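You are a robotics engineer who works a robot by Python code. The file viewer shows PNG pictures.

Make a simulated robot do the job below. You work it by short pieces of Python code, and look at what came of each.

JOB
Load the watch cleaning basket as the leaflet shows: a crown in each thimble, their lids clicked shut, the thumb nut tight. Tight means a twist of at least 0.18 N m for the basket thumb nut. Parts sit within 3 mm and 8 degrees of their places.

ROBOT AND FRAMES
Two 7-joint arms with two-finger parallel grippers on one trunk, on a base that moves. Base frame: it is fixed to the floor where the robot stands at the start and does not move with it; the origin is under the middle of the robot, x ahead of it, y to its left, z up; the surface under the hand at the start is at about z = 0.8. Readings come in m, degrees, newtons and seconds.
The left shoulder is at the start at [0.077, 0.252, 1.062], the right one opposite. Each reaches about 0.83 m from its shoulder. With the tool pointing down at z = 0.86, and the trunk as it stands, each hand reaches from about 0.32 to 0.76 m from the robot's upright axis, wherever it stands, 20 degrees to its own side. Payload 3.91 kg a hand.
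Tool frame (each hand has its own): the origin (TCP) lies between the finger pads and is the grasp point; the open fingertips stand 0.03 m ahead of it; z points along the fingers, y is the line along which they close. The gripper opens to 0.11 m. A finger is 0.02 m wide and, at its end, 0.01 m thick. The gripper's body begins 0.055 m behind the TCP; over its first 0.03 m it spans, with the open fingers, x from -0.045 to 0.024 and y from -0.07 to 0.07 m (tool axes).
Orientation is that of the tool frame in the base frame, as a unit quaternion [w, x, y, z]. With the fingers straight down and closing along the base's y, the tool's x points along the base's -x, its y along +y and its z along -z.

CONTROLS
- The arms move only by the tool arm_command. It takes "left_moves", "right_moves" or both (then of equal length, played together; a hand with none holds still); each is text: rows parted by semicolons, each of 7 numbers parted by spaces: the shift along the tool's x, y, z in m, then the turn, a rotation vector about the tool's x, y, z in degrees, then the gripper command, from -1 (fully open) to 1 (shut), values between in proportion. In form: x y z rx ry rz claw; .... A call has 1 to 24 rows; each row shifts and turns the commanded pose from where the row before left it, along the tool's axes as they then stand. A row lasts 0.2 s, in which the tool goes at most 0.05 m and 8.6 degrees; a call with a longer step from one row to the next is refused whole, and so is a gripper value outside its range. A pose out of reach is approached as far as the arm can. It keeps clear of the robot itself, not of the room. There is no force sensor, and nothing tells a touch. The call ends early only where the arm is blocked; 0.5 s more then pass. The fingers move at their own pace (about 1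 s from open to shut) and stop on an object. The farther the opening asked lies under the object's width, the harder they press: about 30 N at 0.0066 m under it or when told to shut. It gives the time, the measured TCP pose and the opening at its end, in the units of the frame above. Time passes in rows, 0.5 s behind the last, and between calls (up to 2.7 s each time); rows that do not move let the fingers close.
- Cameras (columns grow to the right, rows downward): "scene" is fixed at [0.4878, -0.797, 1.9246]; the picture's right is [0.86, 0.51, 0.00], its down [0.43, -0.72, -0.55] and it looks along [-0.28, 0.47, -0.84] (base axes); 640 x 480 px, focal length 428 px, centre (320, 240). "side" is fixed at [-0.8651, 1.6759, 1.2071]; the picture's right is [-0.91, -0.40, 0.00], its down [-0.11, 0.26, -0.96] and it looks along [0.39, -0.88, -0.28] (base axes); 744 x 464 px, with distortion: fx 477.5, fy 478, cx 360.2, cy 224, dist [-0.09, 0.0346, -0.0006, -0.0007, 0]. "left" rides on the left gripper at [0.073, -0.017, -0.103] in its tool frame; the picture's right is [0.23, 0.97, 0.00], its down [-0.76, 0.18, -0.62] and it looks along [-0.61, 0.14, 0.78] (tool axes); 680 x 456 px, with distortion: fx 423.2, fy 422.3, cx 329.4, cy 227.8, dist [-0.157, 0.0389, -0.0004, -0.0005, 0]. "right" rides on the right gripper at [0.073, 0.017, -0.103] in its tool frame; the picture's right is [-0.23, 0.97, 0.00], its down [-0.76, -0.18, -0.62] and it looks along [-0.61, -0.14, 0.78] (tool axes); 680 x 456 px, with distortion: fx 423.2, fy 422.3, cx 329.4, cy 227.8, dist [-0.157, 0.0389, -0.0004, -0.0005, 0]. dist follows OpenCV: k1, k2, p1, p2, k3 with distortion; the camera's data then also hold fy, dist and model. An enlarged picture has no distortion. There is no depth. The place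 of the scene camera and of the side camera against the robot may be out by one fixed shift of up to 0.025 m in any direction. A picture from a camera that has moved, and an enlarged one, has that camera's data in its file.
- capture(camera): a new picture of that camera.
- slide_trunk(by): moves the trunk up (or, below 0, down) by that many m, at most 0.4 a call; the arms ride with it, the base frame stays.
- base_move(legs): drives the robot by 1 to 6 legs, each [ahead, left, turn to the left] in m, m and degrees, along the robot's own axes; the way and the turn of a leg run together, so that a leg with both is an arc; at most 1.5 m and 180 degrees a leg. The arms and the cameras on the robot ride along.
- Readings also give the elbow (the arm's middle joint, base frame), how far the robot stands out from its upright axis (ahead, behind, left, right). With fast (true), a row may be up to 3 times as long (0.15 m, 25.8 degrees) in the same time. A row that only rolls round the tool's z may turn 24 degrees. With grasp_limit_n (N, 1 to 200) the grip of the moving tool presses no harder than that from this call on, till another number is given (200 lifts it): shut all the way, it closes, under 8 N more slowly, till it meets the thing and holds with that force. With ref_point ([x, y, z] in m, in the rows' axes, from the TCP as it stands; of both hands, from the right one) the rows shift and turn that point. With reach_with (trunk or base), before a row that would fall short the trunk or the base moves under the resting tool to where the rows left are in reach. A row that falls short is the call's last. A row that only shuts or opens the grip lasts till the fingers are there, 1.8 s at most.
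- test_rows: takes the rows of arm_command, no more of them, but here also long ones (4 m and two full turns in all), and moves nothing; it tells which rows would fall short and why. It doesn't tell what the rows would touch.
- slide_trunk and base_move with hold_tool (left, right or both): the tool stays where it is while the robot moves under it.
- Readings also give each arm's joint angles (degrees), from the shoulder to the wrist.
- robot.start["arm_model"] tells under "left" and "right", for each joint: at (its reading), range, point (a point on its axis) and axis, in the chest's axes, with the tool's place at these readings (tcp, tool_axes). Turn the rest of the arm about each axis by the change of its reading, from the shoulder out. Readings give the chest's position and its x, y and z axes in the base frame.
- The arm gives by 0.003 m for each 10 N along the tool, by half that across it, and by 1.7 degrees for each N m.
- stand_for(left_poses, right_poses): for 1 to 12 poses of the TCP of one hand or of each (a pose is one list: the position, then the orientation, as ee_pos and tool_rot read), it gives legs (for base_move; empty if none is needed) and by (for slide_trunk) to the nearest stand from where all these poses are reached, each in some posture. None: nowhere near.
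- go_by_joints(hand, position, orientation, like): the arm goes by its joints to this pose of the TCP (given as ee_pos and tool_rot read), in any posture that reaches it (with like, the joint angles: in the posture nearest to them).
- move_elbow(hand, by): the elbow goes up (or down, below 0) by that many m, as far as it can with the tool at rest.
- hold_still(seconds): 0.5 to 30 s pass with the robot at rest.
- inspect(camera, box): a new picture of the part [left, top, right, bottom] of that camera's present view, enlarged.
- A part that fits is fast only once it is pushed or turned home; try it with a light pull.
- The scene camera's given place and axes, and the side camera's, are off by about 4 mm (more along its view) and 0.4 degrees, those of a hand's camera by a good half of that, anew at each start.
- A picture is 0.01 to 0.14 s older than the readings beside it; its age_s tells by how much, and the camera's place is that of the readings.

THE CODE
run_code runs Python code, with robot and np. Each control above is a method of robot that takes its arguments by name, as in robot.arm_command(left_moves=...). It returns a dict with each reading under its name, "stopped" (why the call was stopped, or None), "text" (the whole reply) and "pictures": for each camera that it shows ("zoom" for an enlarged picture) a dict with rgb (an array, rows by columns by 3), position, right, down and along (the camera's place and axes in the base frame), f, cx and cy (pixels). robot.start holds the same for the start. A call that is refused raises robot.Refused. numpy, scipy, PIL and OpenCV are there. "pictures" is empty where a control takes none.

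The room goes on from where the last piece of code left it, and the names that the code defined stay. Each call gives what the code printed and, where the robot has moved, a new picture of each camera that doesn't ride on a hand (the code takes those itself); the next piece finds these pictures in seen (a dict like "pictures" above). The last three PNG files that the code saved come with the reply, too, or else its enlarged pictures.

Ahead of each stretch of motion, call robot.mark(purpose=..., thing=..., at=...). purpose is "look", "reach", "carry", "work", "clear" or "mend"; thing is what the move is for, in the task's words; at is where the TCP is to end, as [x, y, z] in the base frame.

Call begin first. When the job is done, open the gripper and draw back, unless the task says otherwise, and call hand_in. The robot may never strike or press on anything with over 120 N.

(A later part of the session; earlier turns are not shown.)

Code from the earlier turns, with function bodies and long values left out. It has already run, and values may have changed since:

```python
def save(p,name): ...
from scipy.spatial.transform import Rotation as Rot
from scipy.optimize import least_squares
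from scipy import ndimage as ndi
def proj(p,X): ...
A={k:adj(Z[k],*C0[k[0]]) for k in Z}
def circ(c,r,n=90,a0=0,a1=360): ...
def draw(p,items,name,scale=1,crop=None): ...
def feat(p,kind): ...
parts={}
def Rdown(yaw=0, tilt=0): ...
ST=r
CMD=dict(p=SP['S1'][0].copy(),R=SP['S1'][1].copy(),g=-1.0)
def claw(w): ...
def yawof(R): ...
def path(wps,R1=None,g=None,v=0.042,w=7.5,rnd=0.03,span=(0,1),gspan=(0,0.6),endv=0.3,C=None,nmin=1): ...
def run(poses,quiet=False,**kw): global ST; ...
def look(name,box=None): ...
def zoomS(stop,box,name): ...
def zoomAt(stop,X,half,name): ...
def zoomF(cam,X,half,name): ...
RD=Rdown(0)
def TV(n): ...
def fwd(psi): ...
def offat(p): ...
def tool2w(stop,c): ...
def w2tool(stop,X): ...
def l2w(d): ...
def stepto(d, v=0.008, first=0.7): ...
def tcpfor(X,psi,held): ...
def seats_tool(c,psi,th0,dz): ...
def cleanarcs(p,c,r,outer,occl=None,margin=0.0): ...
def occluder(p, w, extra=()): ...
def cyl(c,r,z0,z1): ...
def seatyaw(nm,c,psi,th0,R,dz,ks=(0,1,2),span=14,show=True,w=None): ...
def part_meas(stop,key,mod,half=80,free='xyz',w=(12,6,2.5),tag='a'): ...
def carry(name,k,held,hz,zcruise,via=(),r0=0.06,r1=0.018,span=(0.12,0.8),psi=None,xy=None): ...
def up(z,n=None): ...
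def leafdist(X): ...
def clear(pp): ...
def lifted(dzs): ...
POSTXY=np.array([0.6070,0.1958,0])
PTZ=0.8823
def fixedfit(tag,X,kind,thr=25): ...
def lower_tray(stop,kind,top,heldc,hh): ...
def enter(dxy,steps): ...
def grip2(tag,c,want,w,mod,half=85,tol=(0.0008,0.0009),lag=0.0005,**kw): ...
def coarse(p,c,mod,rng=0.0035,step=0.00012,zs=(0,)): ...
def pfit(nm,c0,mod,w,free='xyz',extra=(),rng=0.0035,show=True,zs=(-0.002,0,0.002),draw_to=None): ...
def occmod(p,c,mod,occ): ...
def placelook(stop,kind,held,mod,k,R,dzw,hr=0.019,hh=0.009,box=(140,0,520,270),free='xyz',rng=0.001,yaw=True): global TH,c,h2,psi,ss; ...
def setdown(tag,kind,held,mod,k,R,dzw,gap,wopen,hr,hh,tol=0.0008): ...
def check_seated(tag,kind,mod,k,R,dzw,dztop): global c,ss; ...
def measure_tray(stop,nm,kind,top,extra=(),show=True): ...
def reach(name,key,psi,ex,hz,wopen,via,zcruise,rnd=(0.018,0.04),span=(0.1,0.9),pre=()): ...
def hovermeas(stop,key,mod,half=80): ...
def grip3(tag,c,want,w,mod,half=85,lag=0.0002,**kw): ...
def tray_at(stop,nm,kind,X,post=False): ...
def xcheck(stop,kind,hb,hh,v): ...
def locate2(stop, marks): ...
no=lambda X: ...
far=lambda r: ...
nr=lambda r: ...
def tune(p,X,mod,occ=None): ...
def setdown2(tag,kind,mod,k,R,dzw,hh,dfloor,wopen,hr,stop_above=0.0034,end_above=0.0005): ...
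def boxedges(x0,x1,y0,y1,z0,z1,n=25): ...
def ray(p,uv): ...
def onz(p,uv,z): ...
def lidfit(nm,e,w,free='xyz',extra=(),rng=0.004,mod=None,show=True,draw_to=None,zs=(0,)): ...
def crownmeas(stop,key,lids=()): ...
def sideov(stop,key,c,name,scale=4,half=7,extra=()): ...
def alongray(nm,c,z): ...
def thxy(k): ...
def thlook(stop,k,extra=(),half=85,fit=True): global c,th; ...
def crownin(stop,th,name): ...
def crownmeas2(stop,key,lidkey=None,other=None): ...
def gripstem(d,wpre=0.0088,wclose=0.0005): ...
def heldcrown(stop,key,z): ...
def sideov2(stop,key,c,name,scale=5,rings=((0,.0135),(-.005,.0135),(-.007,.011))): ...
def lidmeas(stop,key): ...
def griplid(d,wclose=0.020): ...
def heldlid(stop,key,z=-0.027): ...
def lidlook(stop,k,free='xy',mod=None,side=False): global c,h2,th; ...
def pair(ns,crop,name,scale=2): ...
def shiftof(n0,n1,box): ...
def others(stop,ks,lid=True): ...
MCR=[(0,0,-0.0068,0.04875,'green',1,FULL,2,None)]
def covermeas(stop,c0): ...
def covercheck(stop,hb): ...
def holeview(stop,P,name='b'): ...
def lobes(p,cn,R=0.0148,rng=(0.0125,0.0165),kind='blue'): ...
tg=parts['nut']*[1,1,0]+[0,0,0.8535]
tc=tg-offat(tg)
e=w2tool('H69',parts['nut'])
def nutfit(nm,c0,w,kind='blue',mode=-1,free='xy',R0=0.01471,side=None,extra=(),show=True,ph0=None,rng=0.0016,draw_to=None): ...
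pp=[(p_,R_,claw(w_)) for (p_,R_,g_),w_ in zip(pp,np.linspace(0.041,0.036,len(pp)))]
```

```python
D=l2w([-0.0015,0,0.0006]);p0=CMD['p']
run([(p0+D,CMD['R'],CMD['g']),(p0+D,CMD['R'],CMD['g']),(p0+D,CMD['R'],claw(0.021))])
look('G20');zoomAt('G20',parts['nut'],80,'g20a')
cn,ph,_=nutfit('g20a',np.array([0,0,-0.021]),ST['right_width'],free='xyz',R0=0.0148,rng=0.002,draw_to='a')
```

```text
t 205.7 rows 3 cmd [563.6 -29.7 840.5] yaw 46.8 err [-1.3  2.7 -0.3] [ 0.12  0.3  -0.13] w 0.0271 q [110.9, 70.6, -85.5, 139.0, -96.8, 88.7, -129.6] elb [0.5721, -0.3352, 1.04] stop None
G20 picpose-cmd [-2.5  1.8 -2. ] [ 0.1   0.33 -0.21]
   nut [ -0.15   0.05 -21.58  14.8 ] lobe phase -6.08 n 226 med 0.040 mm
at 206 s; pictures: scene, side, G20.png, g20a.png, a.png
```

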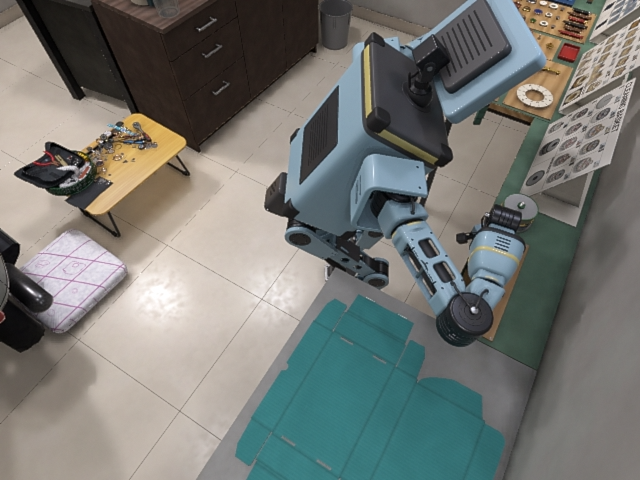

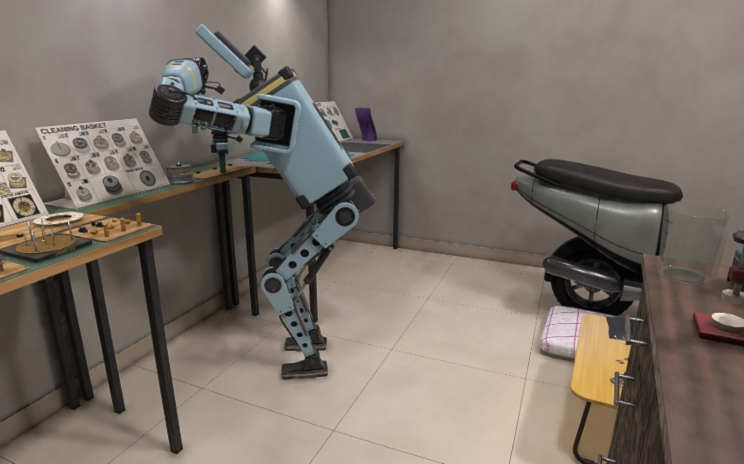

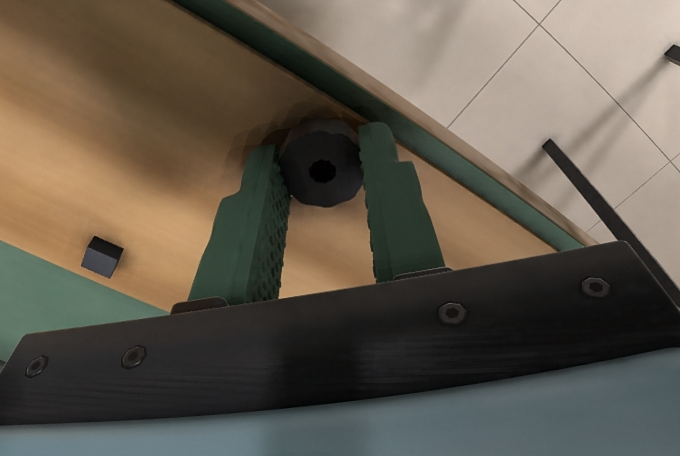

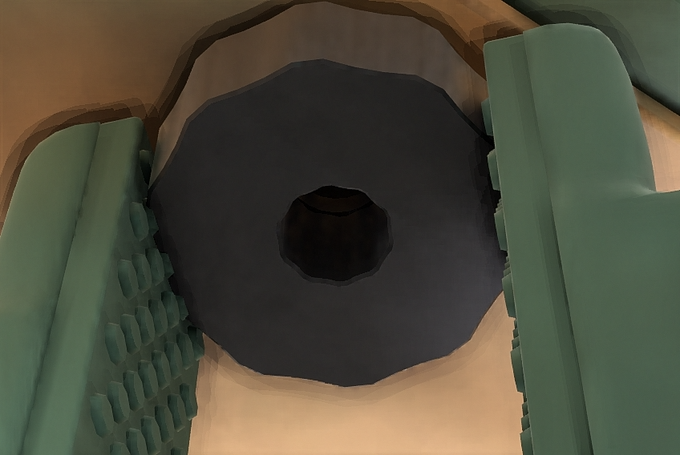

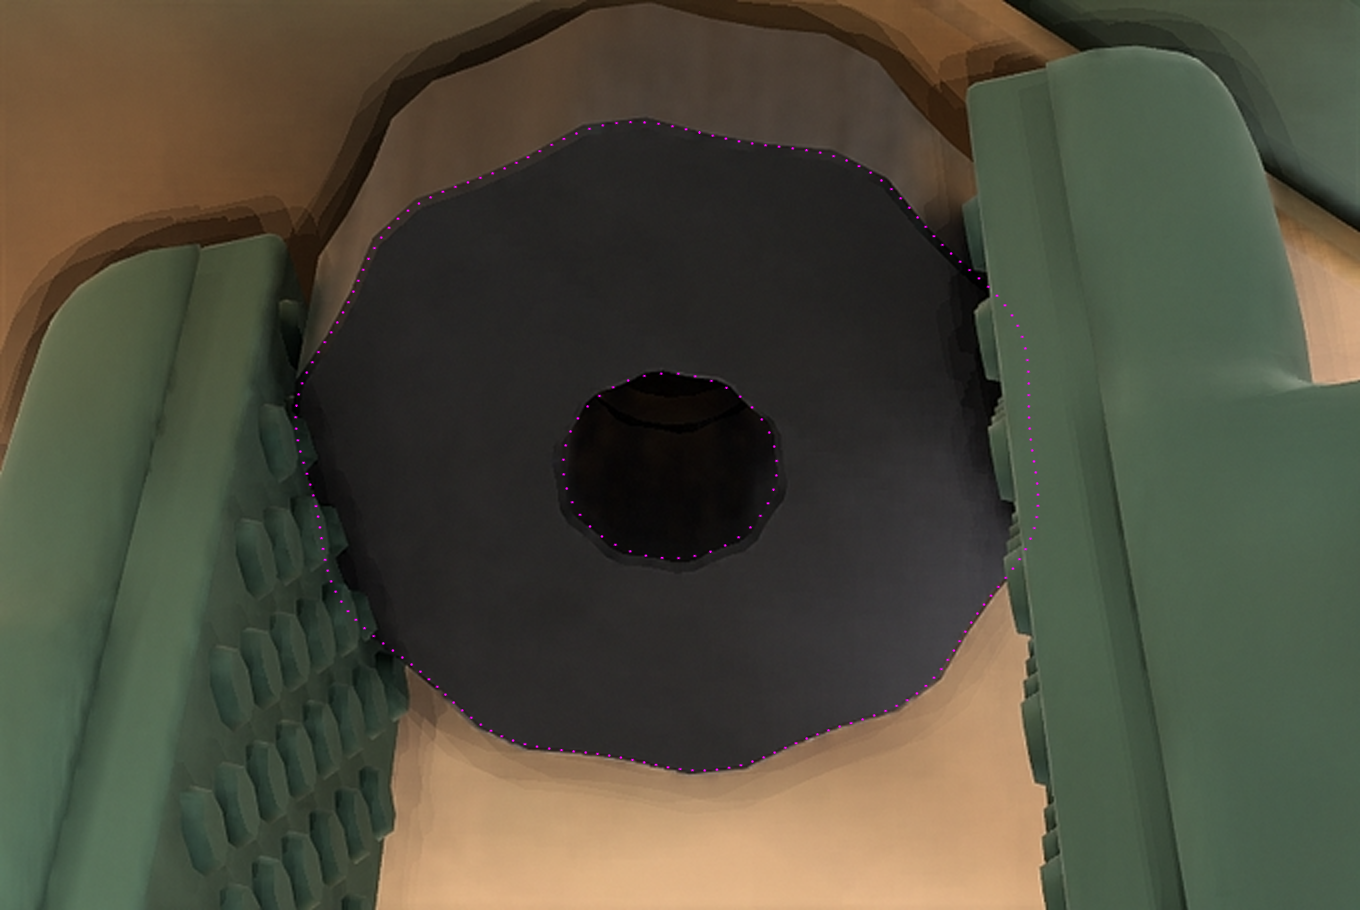

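```python
NUT=cn.copy();psi=82;tg=tcpfor(POSTXY,psi,NUT)+[0,0,PTZ-NUT[2]+0.0132+0.0045];tc=tg-np.array([-0.001,0.002,-0.0008])
robot.mark(purpose='carry',thing='thumb nut',at=[float(tg[0]),float(tg[1]),0.910])
pp=path([up(0.935),np.r_[tc[:2],0.935],tc],Rdown(psi),rnd=[0.075,0.014],span=(0.15,0.85))
print(clear(pp));print([np.round(p*1000) for p,_,_ in pp]);run(pp)
HUBZ=0.8733
def nutlook(stop,cn0=None,kind='gray',mode=1):
    global cv,cn,ph
    look(stop);t=stop.lower();zoomS(stop,[140,0,520,290],t+'a');w=ST['right_width'];cn0=NUT if cn0 is None else cn0
    zoomAt(stop,tool2w(stop,cn0-[0,0,0.005]),85,t+'b')
    cn,ph,_=nutfit(t+'b',cn0,w,kind,mode,free='xy',R0=0.0148,side='far',rng=0.001,draw_to='b')
    e=w2tool(stop,POSTXY+[0,0,HUBZ]);nb=cyl(cn,.0152,cn[2]-.0105,cn[2])
    cv=pfit(t+'a',e,MCR,w,'xyz',[nb],rng=0.004)[:3]
    draw(TV(t+'a'),[circ(cv-[0,0,.0068],.04875,120),circ(cv-[0,0,.0068],.011,40),circ(cv,.011,40)],'a',2)
    print('   hub-nut',np.round((cv-cn)*1000,2),' gap %.2f'%((cn[2]-0.0132-cv[2])*1000),' off',np.round(((POSTXY+[0,0,HUBZ]-CMD['R']@RD.T@cv)-CMD['p'])*1000,2))
    zoomF('side',POSTXY+[0,0,0.872],16,'d'+t)
nutlook('H71');save(A['dh71'],'c.png')
```

```text
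[254, 256, 250, 225, 191, 152, 114, 84, 65, 59]
[array([564., -30., 852.]), array([564., -29., 876.]), array([566., -17., 910.]), array([573.,  15., 931.]), array([580.,  54., 935.]), array([588.,  93., 935.]), array([596., 132., 935.]), array([603., 167., 935.]), array([607., 190., 933.]), array([608., 194., 922.])]
t 208.2 rows 10 cmd [608.1 193.9 922.4] yaw 82.0 err [-0.7  4.9  0. ] [0.02 0.32 0.05] w 0.027 q [123.3, 29.0, -82.8, 101.4, -87.2, 97.3, -160.6] elb [0.6399, -0.1087, 1.0703] stop None
H71 picpose-cmd [-1.5  3.4  0.6] [ 0.05  0.43 -0.  ]
   nut [  0.04   0.02 -21.58  14.8 ] lobe phase -5.87 n 111 med 0.043 mm
   rig [ -2.26  -0.68 -48.92] tilt/yaw [0. 0. 0.] n 97 med 0.25
   hub-nut [ -2.3   -0.7  -27.34]  gap 14.14  off [-1.43  4.2  -0.16]
at 208 s; pictures: scene, side, a.png, dh71.png, c.png
```

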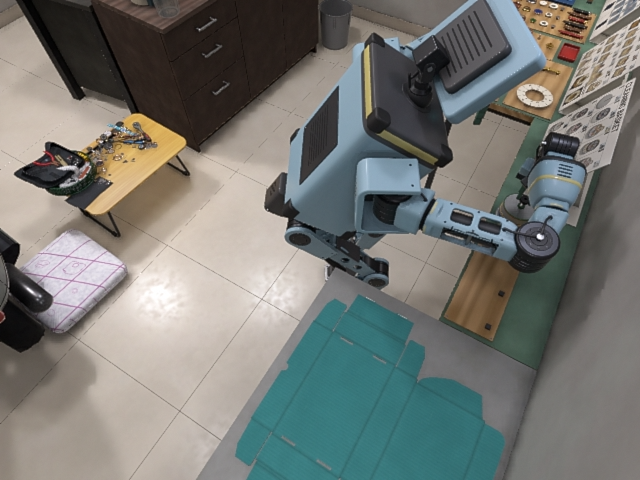

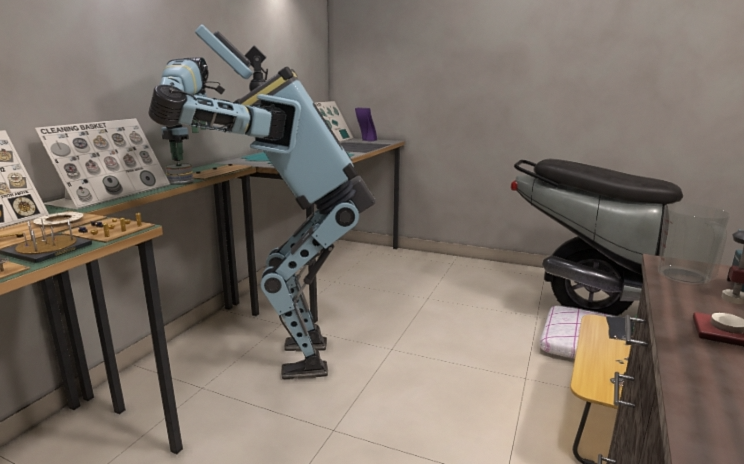

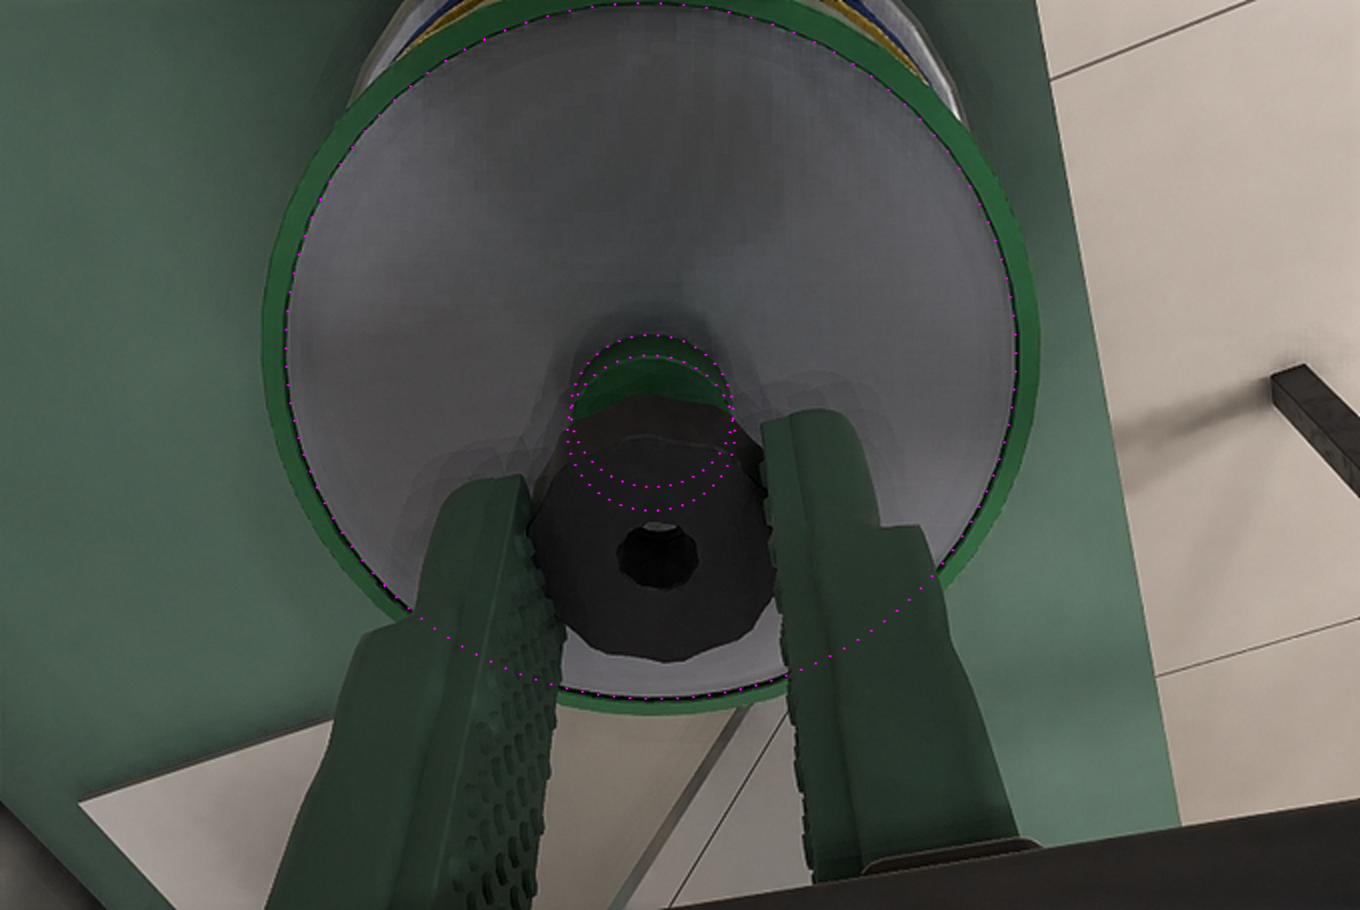

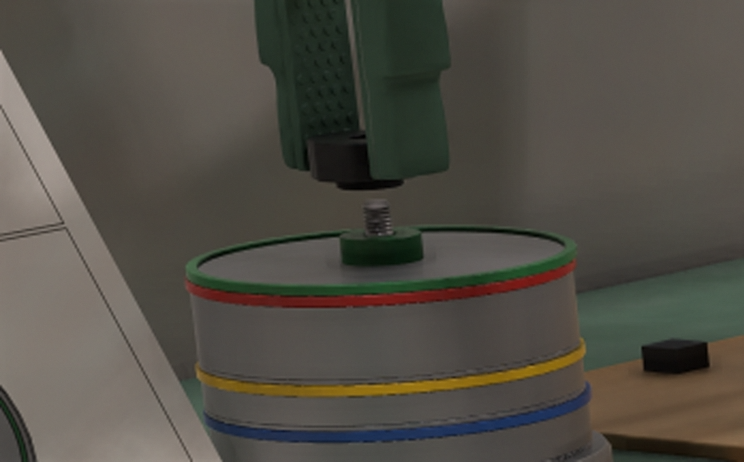

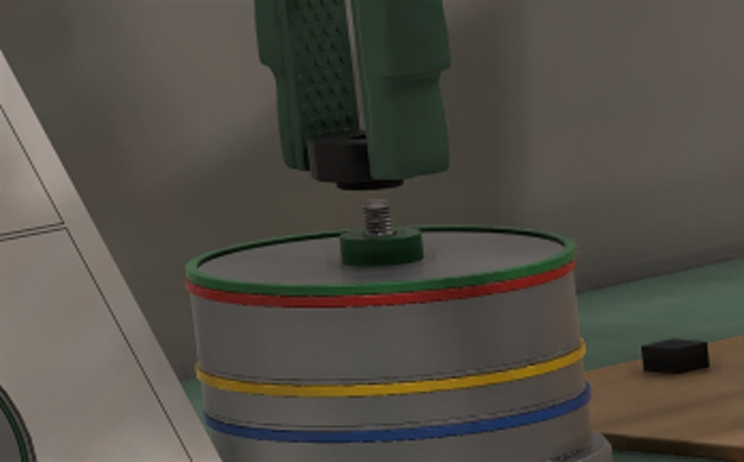

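```python
D=l2w([-0.0018,-0.0006,0]);enter(D[:2],(1.5,3.4))
nutlook('H72')
def postview(stop,name='b'):
    nm=stop.lower()+'d';zoomAt(stop,tool2w(stop,cn),25,nm);P=cv+[0,0,PTZ-HUBZ]+Rot.from_euler('z',-yawof(CMD['R']),degrees=True).apply([0,0.0003,0])
    q=dict(TV(nm));q['rgb']=np.clip((np.asarray(q['rgb'])/255.)**0.5*255,0,255)
    draw(q,[circ(P,.003,40),circ(P-[0,0,.001],.0038,40)],name,2)
postview('H72')
```

```text
t 208.8 rows 2 cmd [608.4 192.1 919. ] yaw 82.0 err [-0.9  2.3 -0.8] [ 0.02  0.32 -0.03] w 0.027 q [122.8, 29.5, -83.0, 102.2, -87.7, 96.9, -160.5] elb [0.6392, -0.1093, 1.0686] stop None
H72 picpose-cmd [-2.3  2.6 -1.3] [ 0.08  0.37 -0.02]
   nut [  0.04   0.01 -21.58  14.8 ] lobe phase -5.85 n 111 med 0.043 mm
   rig [  0.63  -0.7  -44.51] tilt/yaw [0. 0. 0.] n 101 med 0.25
   hub-nut [  0.59  -0.71 -22.93]  gap 9.73  off [-2.19  3.2  -1.17]
at 209 s; pictures: scene, side, dh72.png, h72d.png, b.png
```

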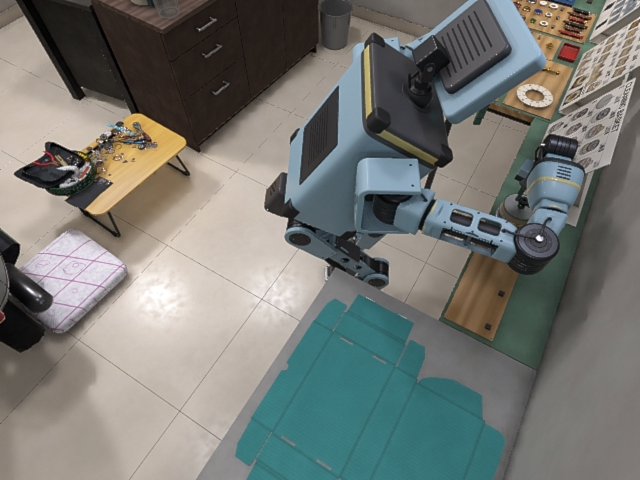

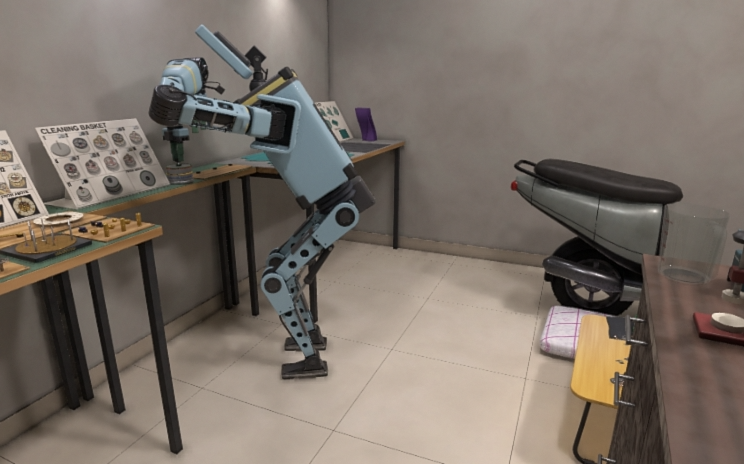

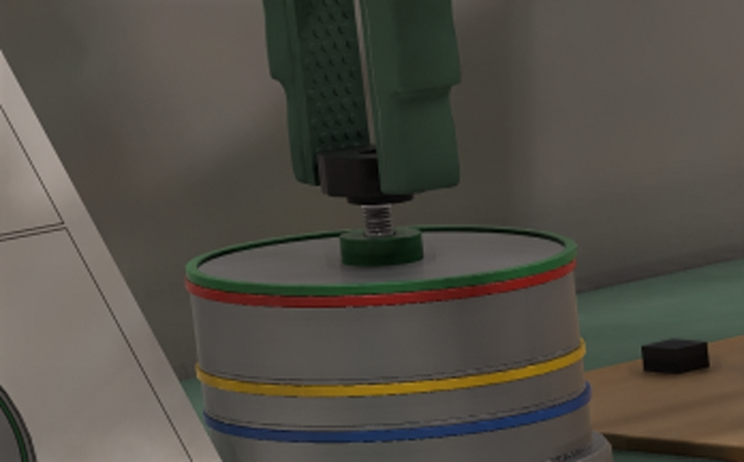

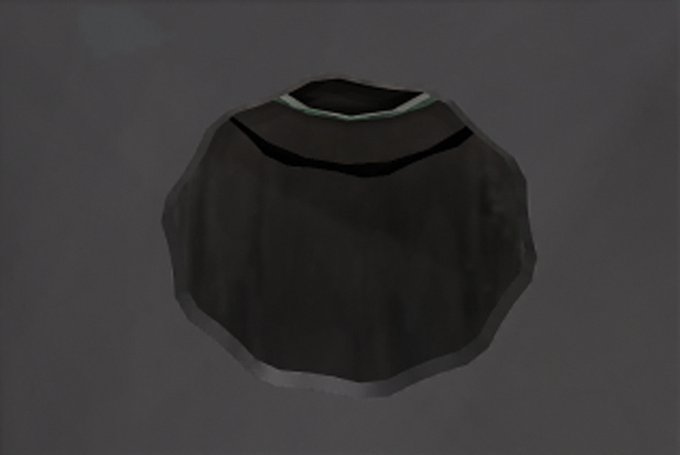

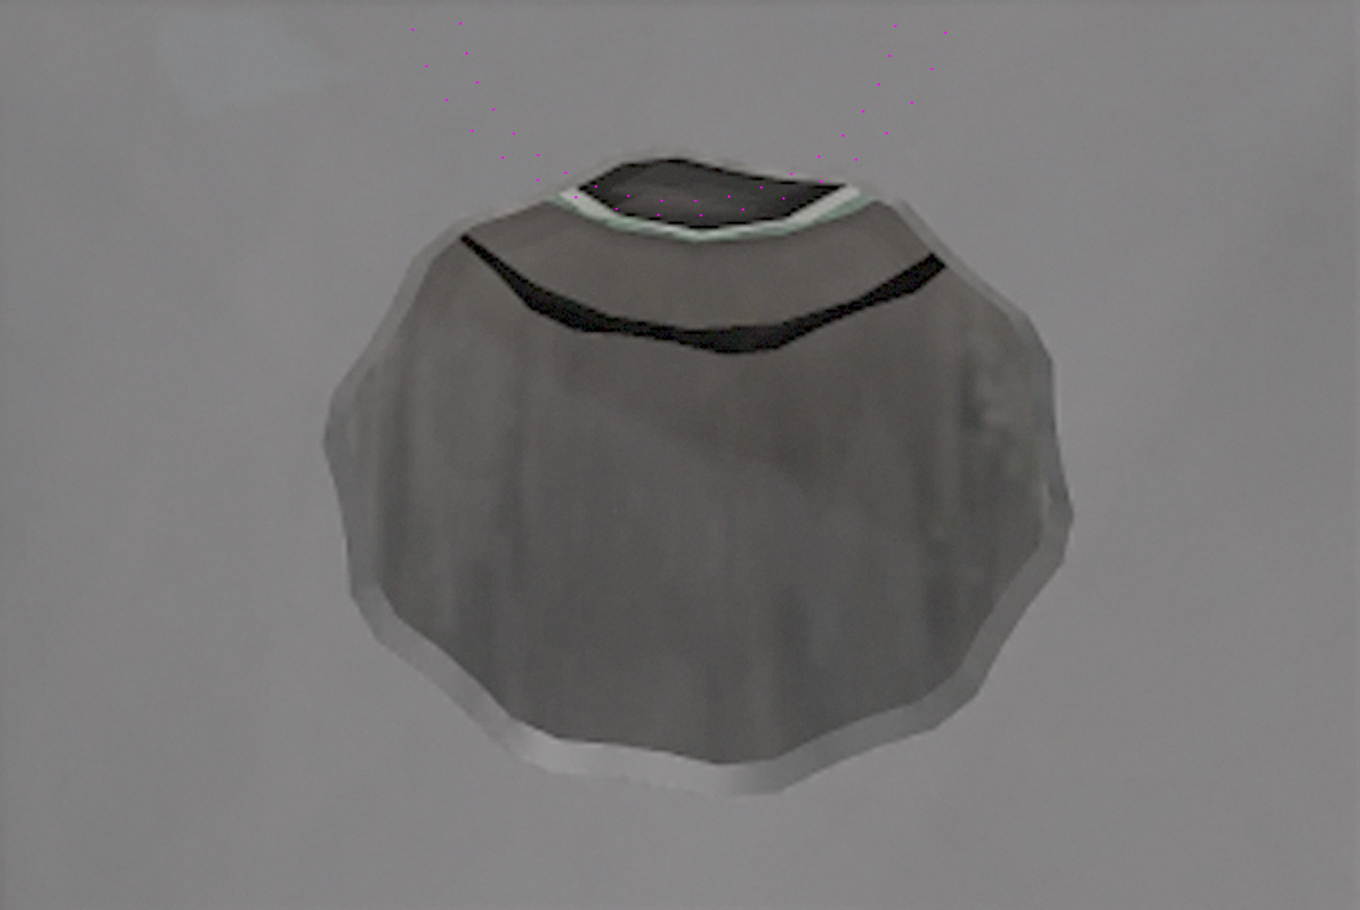

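```python
D=l2w([0.00095,-0.00065,0]);enter(D[:2],(0.0,1.5,3.8,6.0))
nutlook('H73');postview('H73')
```

```text
t 210.0 rows 4 cmd [609.2 192.9 913. ] yaw 82.0 err [-2.   4.4  0.9] [0.18 0.31 0.05] w 0.027 q [122.3, 29.4, -83.2, 102.0, -88.2, 96.5, -160.7] elb [0.6381, -0.1108, 1.0655] stop None
H73 picpose-cmd [-2.7  3.   0.5] [0.09 0.35 0.05]
   nut [  0.04   0.01 -21.58  14.8 ] lobe phase -5.77 n 111 med 0.046 mm
   rig [ -0.57  -0.24 -40.16] tilt/yaw [0. 0. 0.] n 101 med 0.26
   hub-nut [ -0.61  -0.25 -18.58]  gap 5.38  off [-2.34  3.48  0.48]
at 210 s; pictures: scene, side, dh73.png, h73d.png, b.png
```

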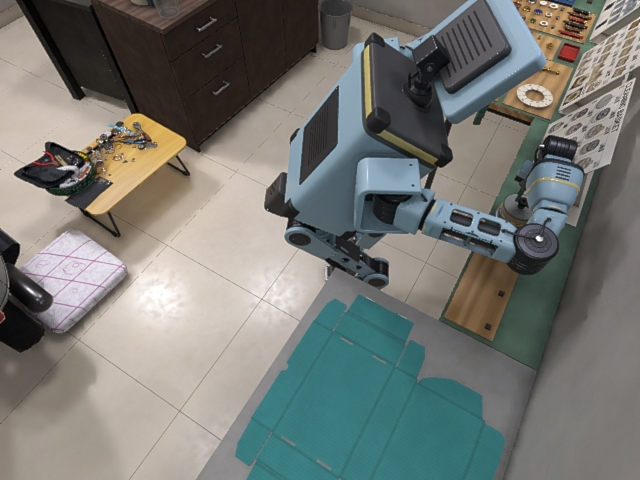

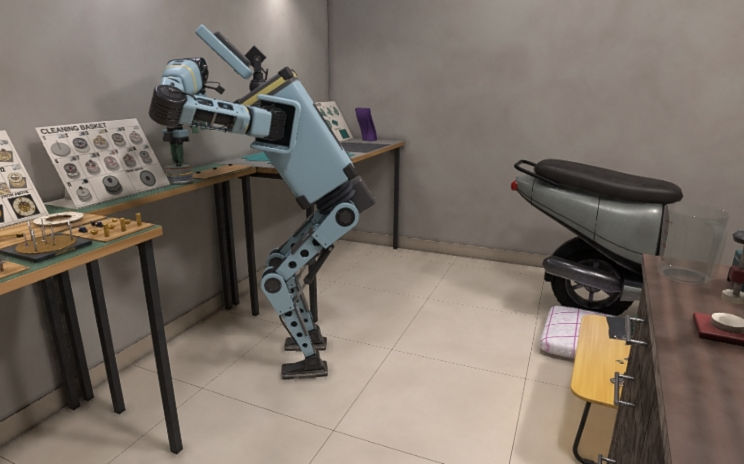

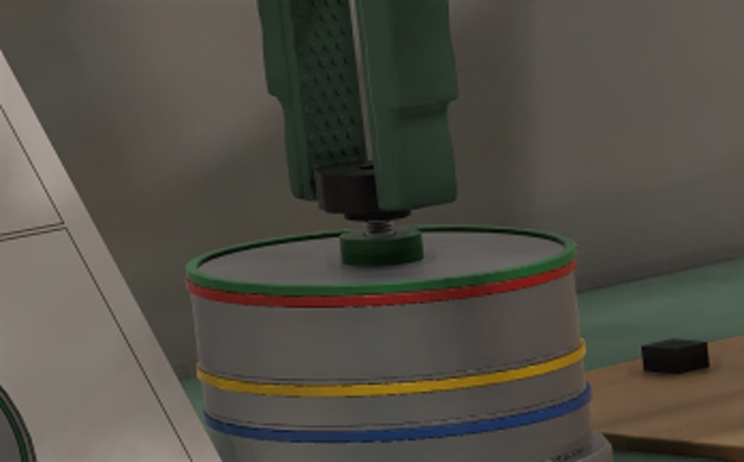

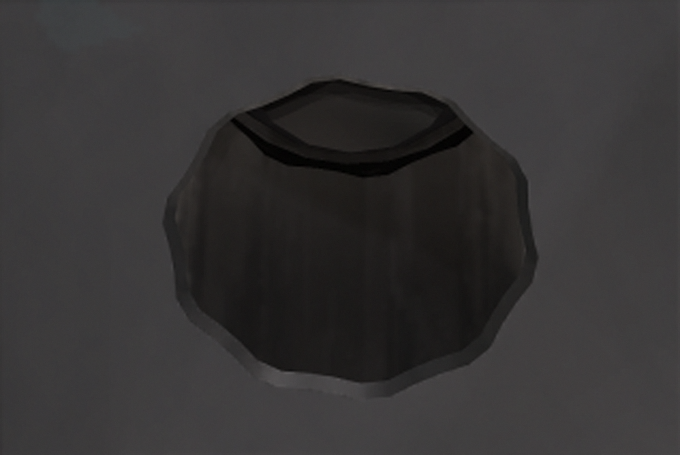

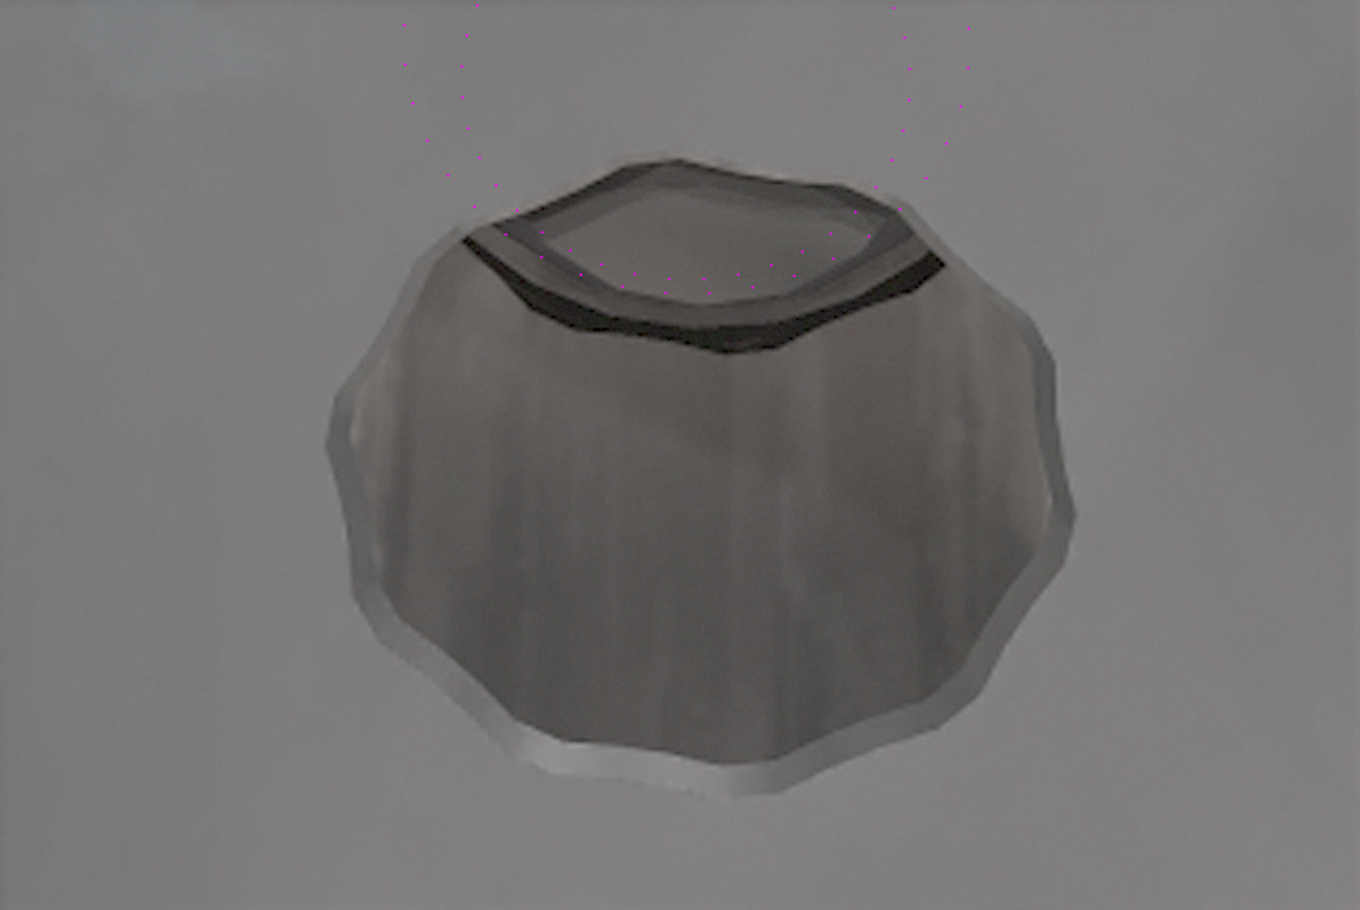

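```python
zoomF('side',POSTXY+[0,0,0.835],17,'db0');zoomF('scene',POSTXY+[0,0,0.83],30,'sb0')
robot.mark(purpose='work',thing='thumb nut',at=[float(POSTXY[0]),float(POSTXY[1]),0.908])
PS_=82.0
def turn(steps,dz=0,dxy=(0,0),**kw):
    global PS_
    pp=[];p=CMD['p']+[dxy[0],dxy[1],-dz/1000]
    if dz or any(dxy): pp.append((p,CMD['R'],CMD['g']))
    for s_ in steps: PS_-=s_;pp.append((p,Rdown(PS_),CMD['g']))
    run(pp,**kw)
turn([12,22,22,22,12],dz=3.0)
nutlook('H74');postview('H74');zoomF('side',POSTXY+[0,0,0.835],17,'db1')
pair(['db0','db1'],(100,60,660,440),'c',1.5)
```

```text
t 211.6 rows 6 cmd [609.2 192.9 910. ] yaw -8.0 err [-1.8  4.   3.6] [0.01 0.11 0.09] w 0.027 q [122.5, 29.5, -83.4, 102.0, -88.3, 96.4, -70.9] elb [0.6388, -0.1103, 1.0659] stop None
H74 picpose-cmd [-2.   1.8  3.6] [0.2  0.12 0.21]
   nut [  0.04   0.   -21.58  14.8 ] lobe phase -5.51 n 111 med 0.048 mm
   rig [ -0.2   -0.27 -39.83] tilt/yaw [0. 0. 0.] n 101 med 0.25
   hub-nut [ -0.24  -0.27 -18.25]  gap 5.05  off [-1.95  3.12  3.15]
at 212 s; pictures: scene, side, b.png, db1.png, c.png
```

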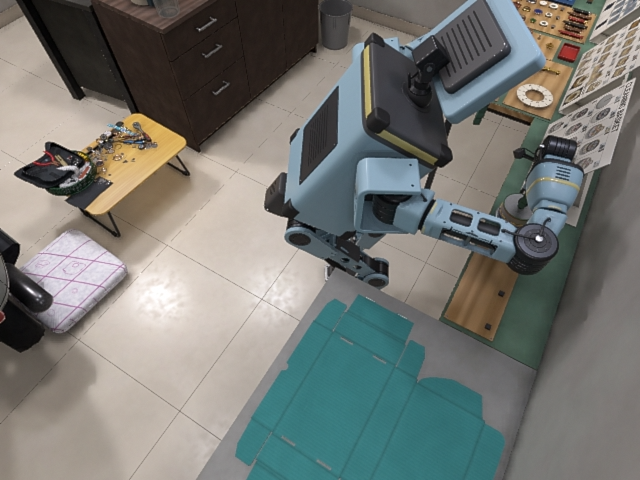

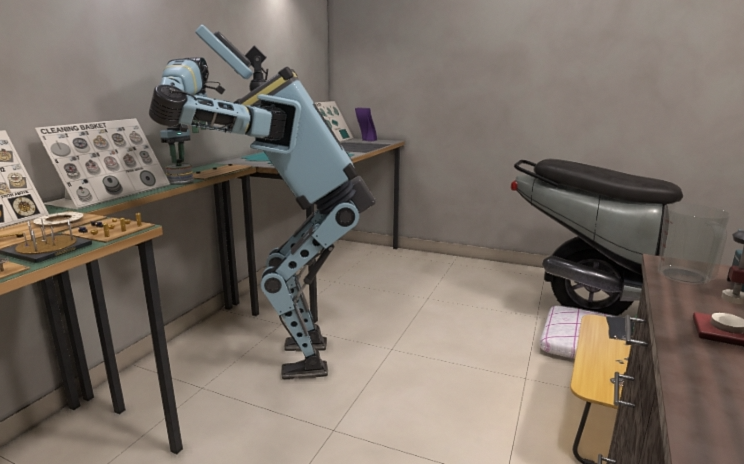

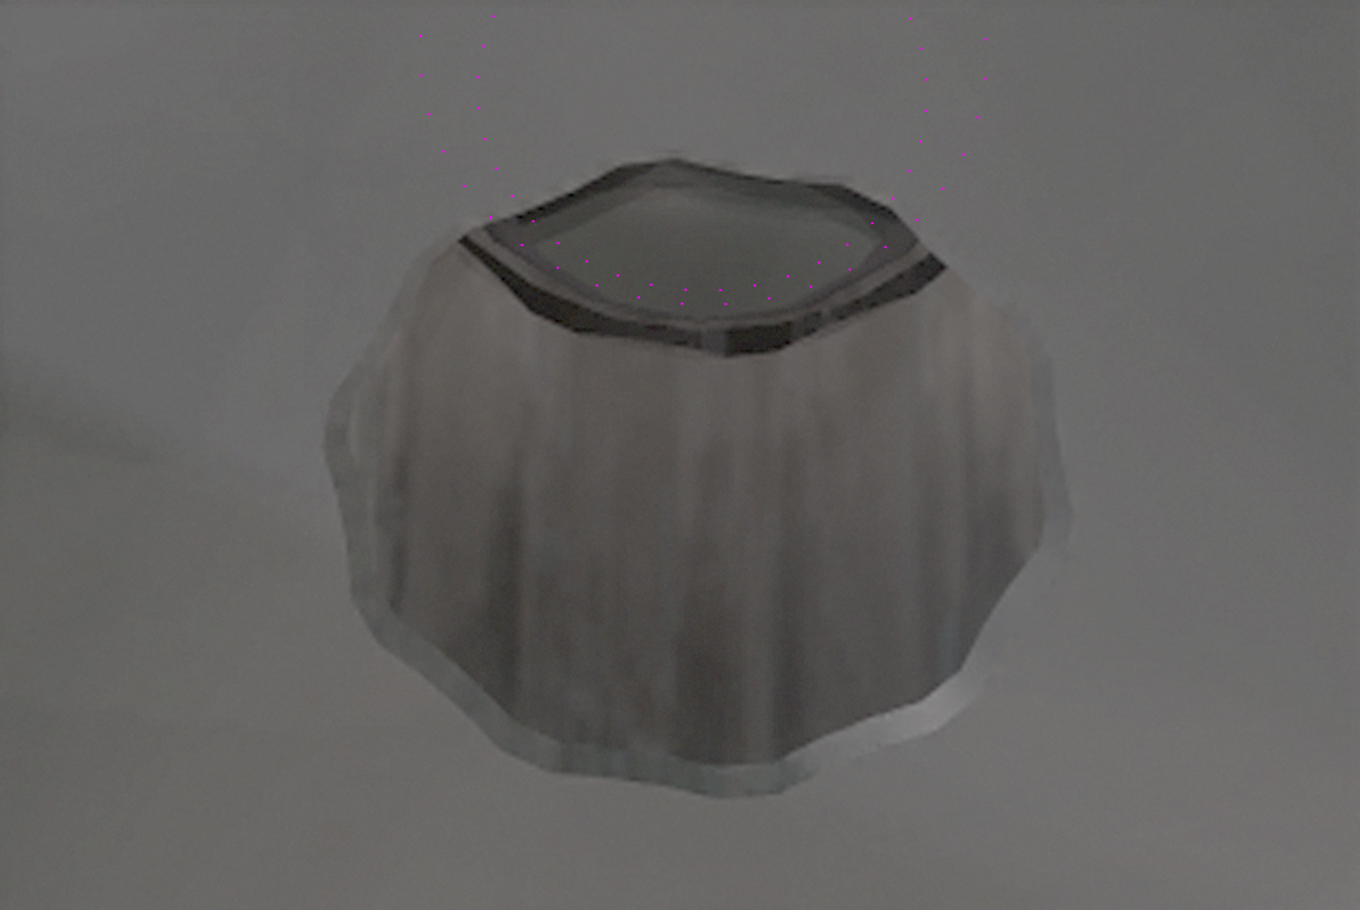

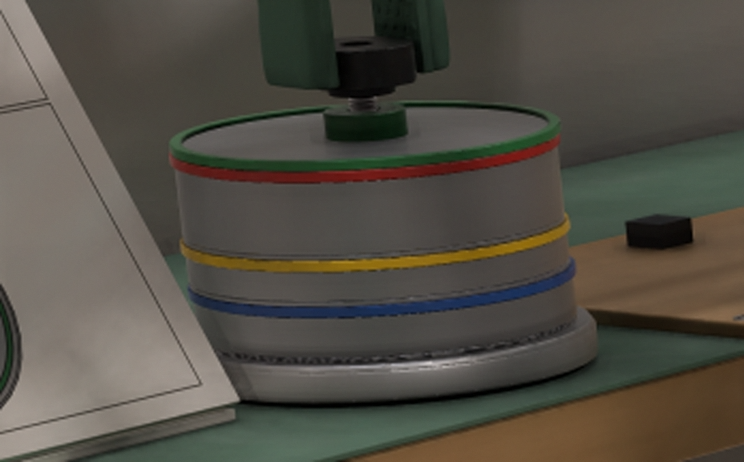

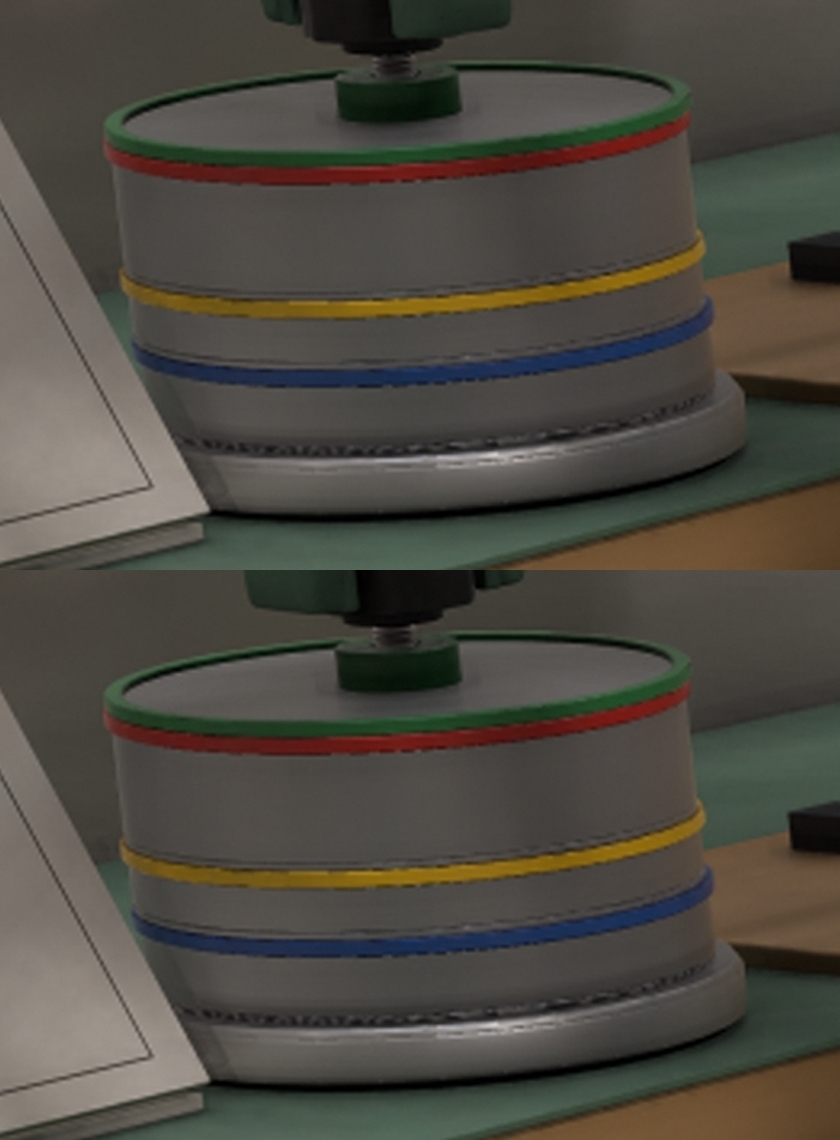

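```python
turn([14,23,23,23,14.5])
nutlook('H75');postview('H75');zoomF('side',POSTXY+[0,0,0.835],17,'db2')
pair(['db1','db2'],(100,30,660,410),'c',1.5)
```

```text
t 212.9 rows 5 cmd [609.2 192.9 910. ] yaw -105.5 err [-1.7  3.   3.4] [0.09 0.07 0.13] w 0.027 q [124.0, 29.6, -85.1, 102.2, -87.3, 95.2, 26.8] elb [0.6414, -0.1083, 1.0735] stop None
H75 picpose-cmd [-2.   2.8  3. ] [ 0.   -0.01  0.15]
   nut [  0.11  -0.   -21.58  14.8 ] lobe phase -5.63 n 111 med 0.033 mm
   rig [ -0.1    0.17 -39.48] tilt/yaw [0. 0. 0.] n 101 med 0.25
   hub-nut [ -0.21   0.17 -17.9 ]  gap 4.70  off [-2.37  2.82  2.8 ]
at 213 s; pictures: scene, side, b.png, db2.png, c.png
```

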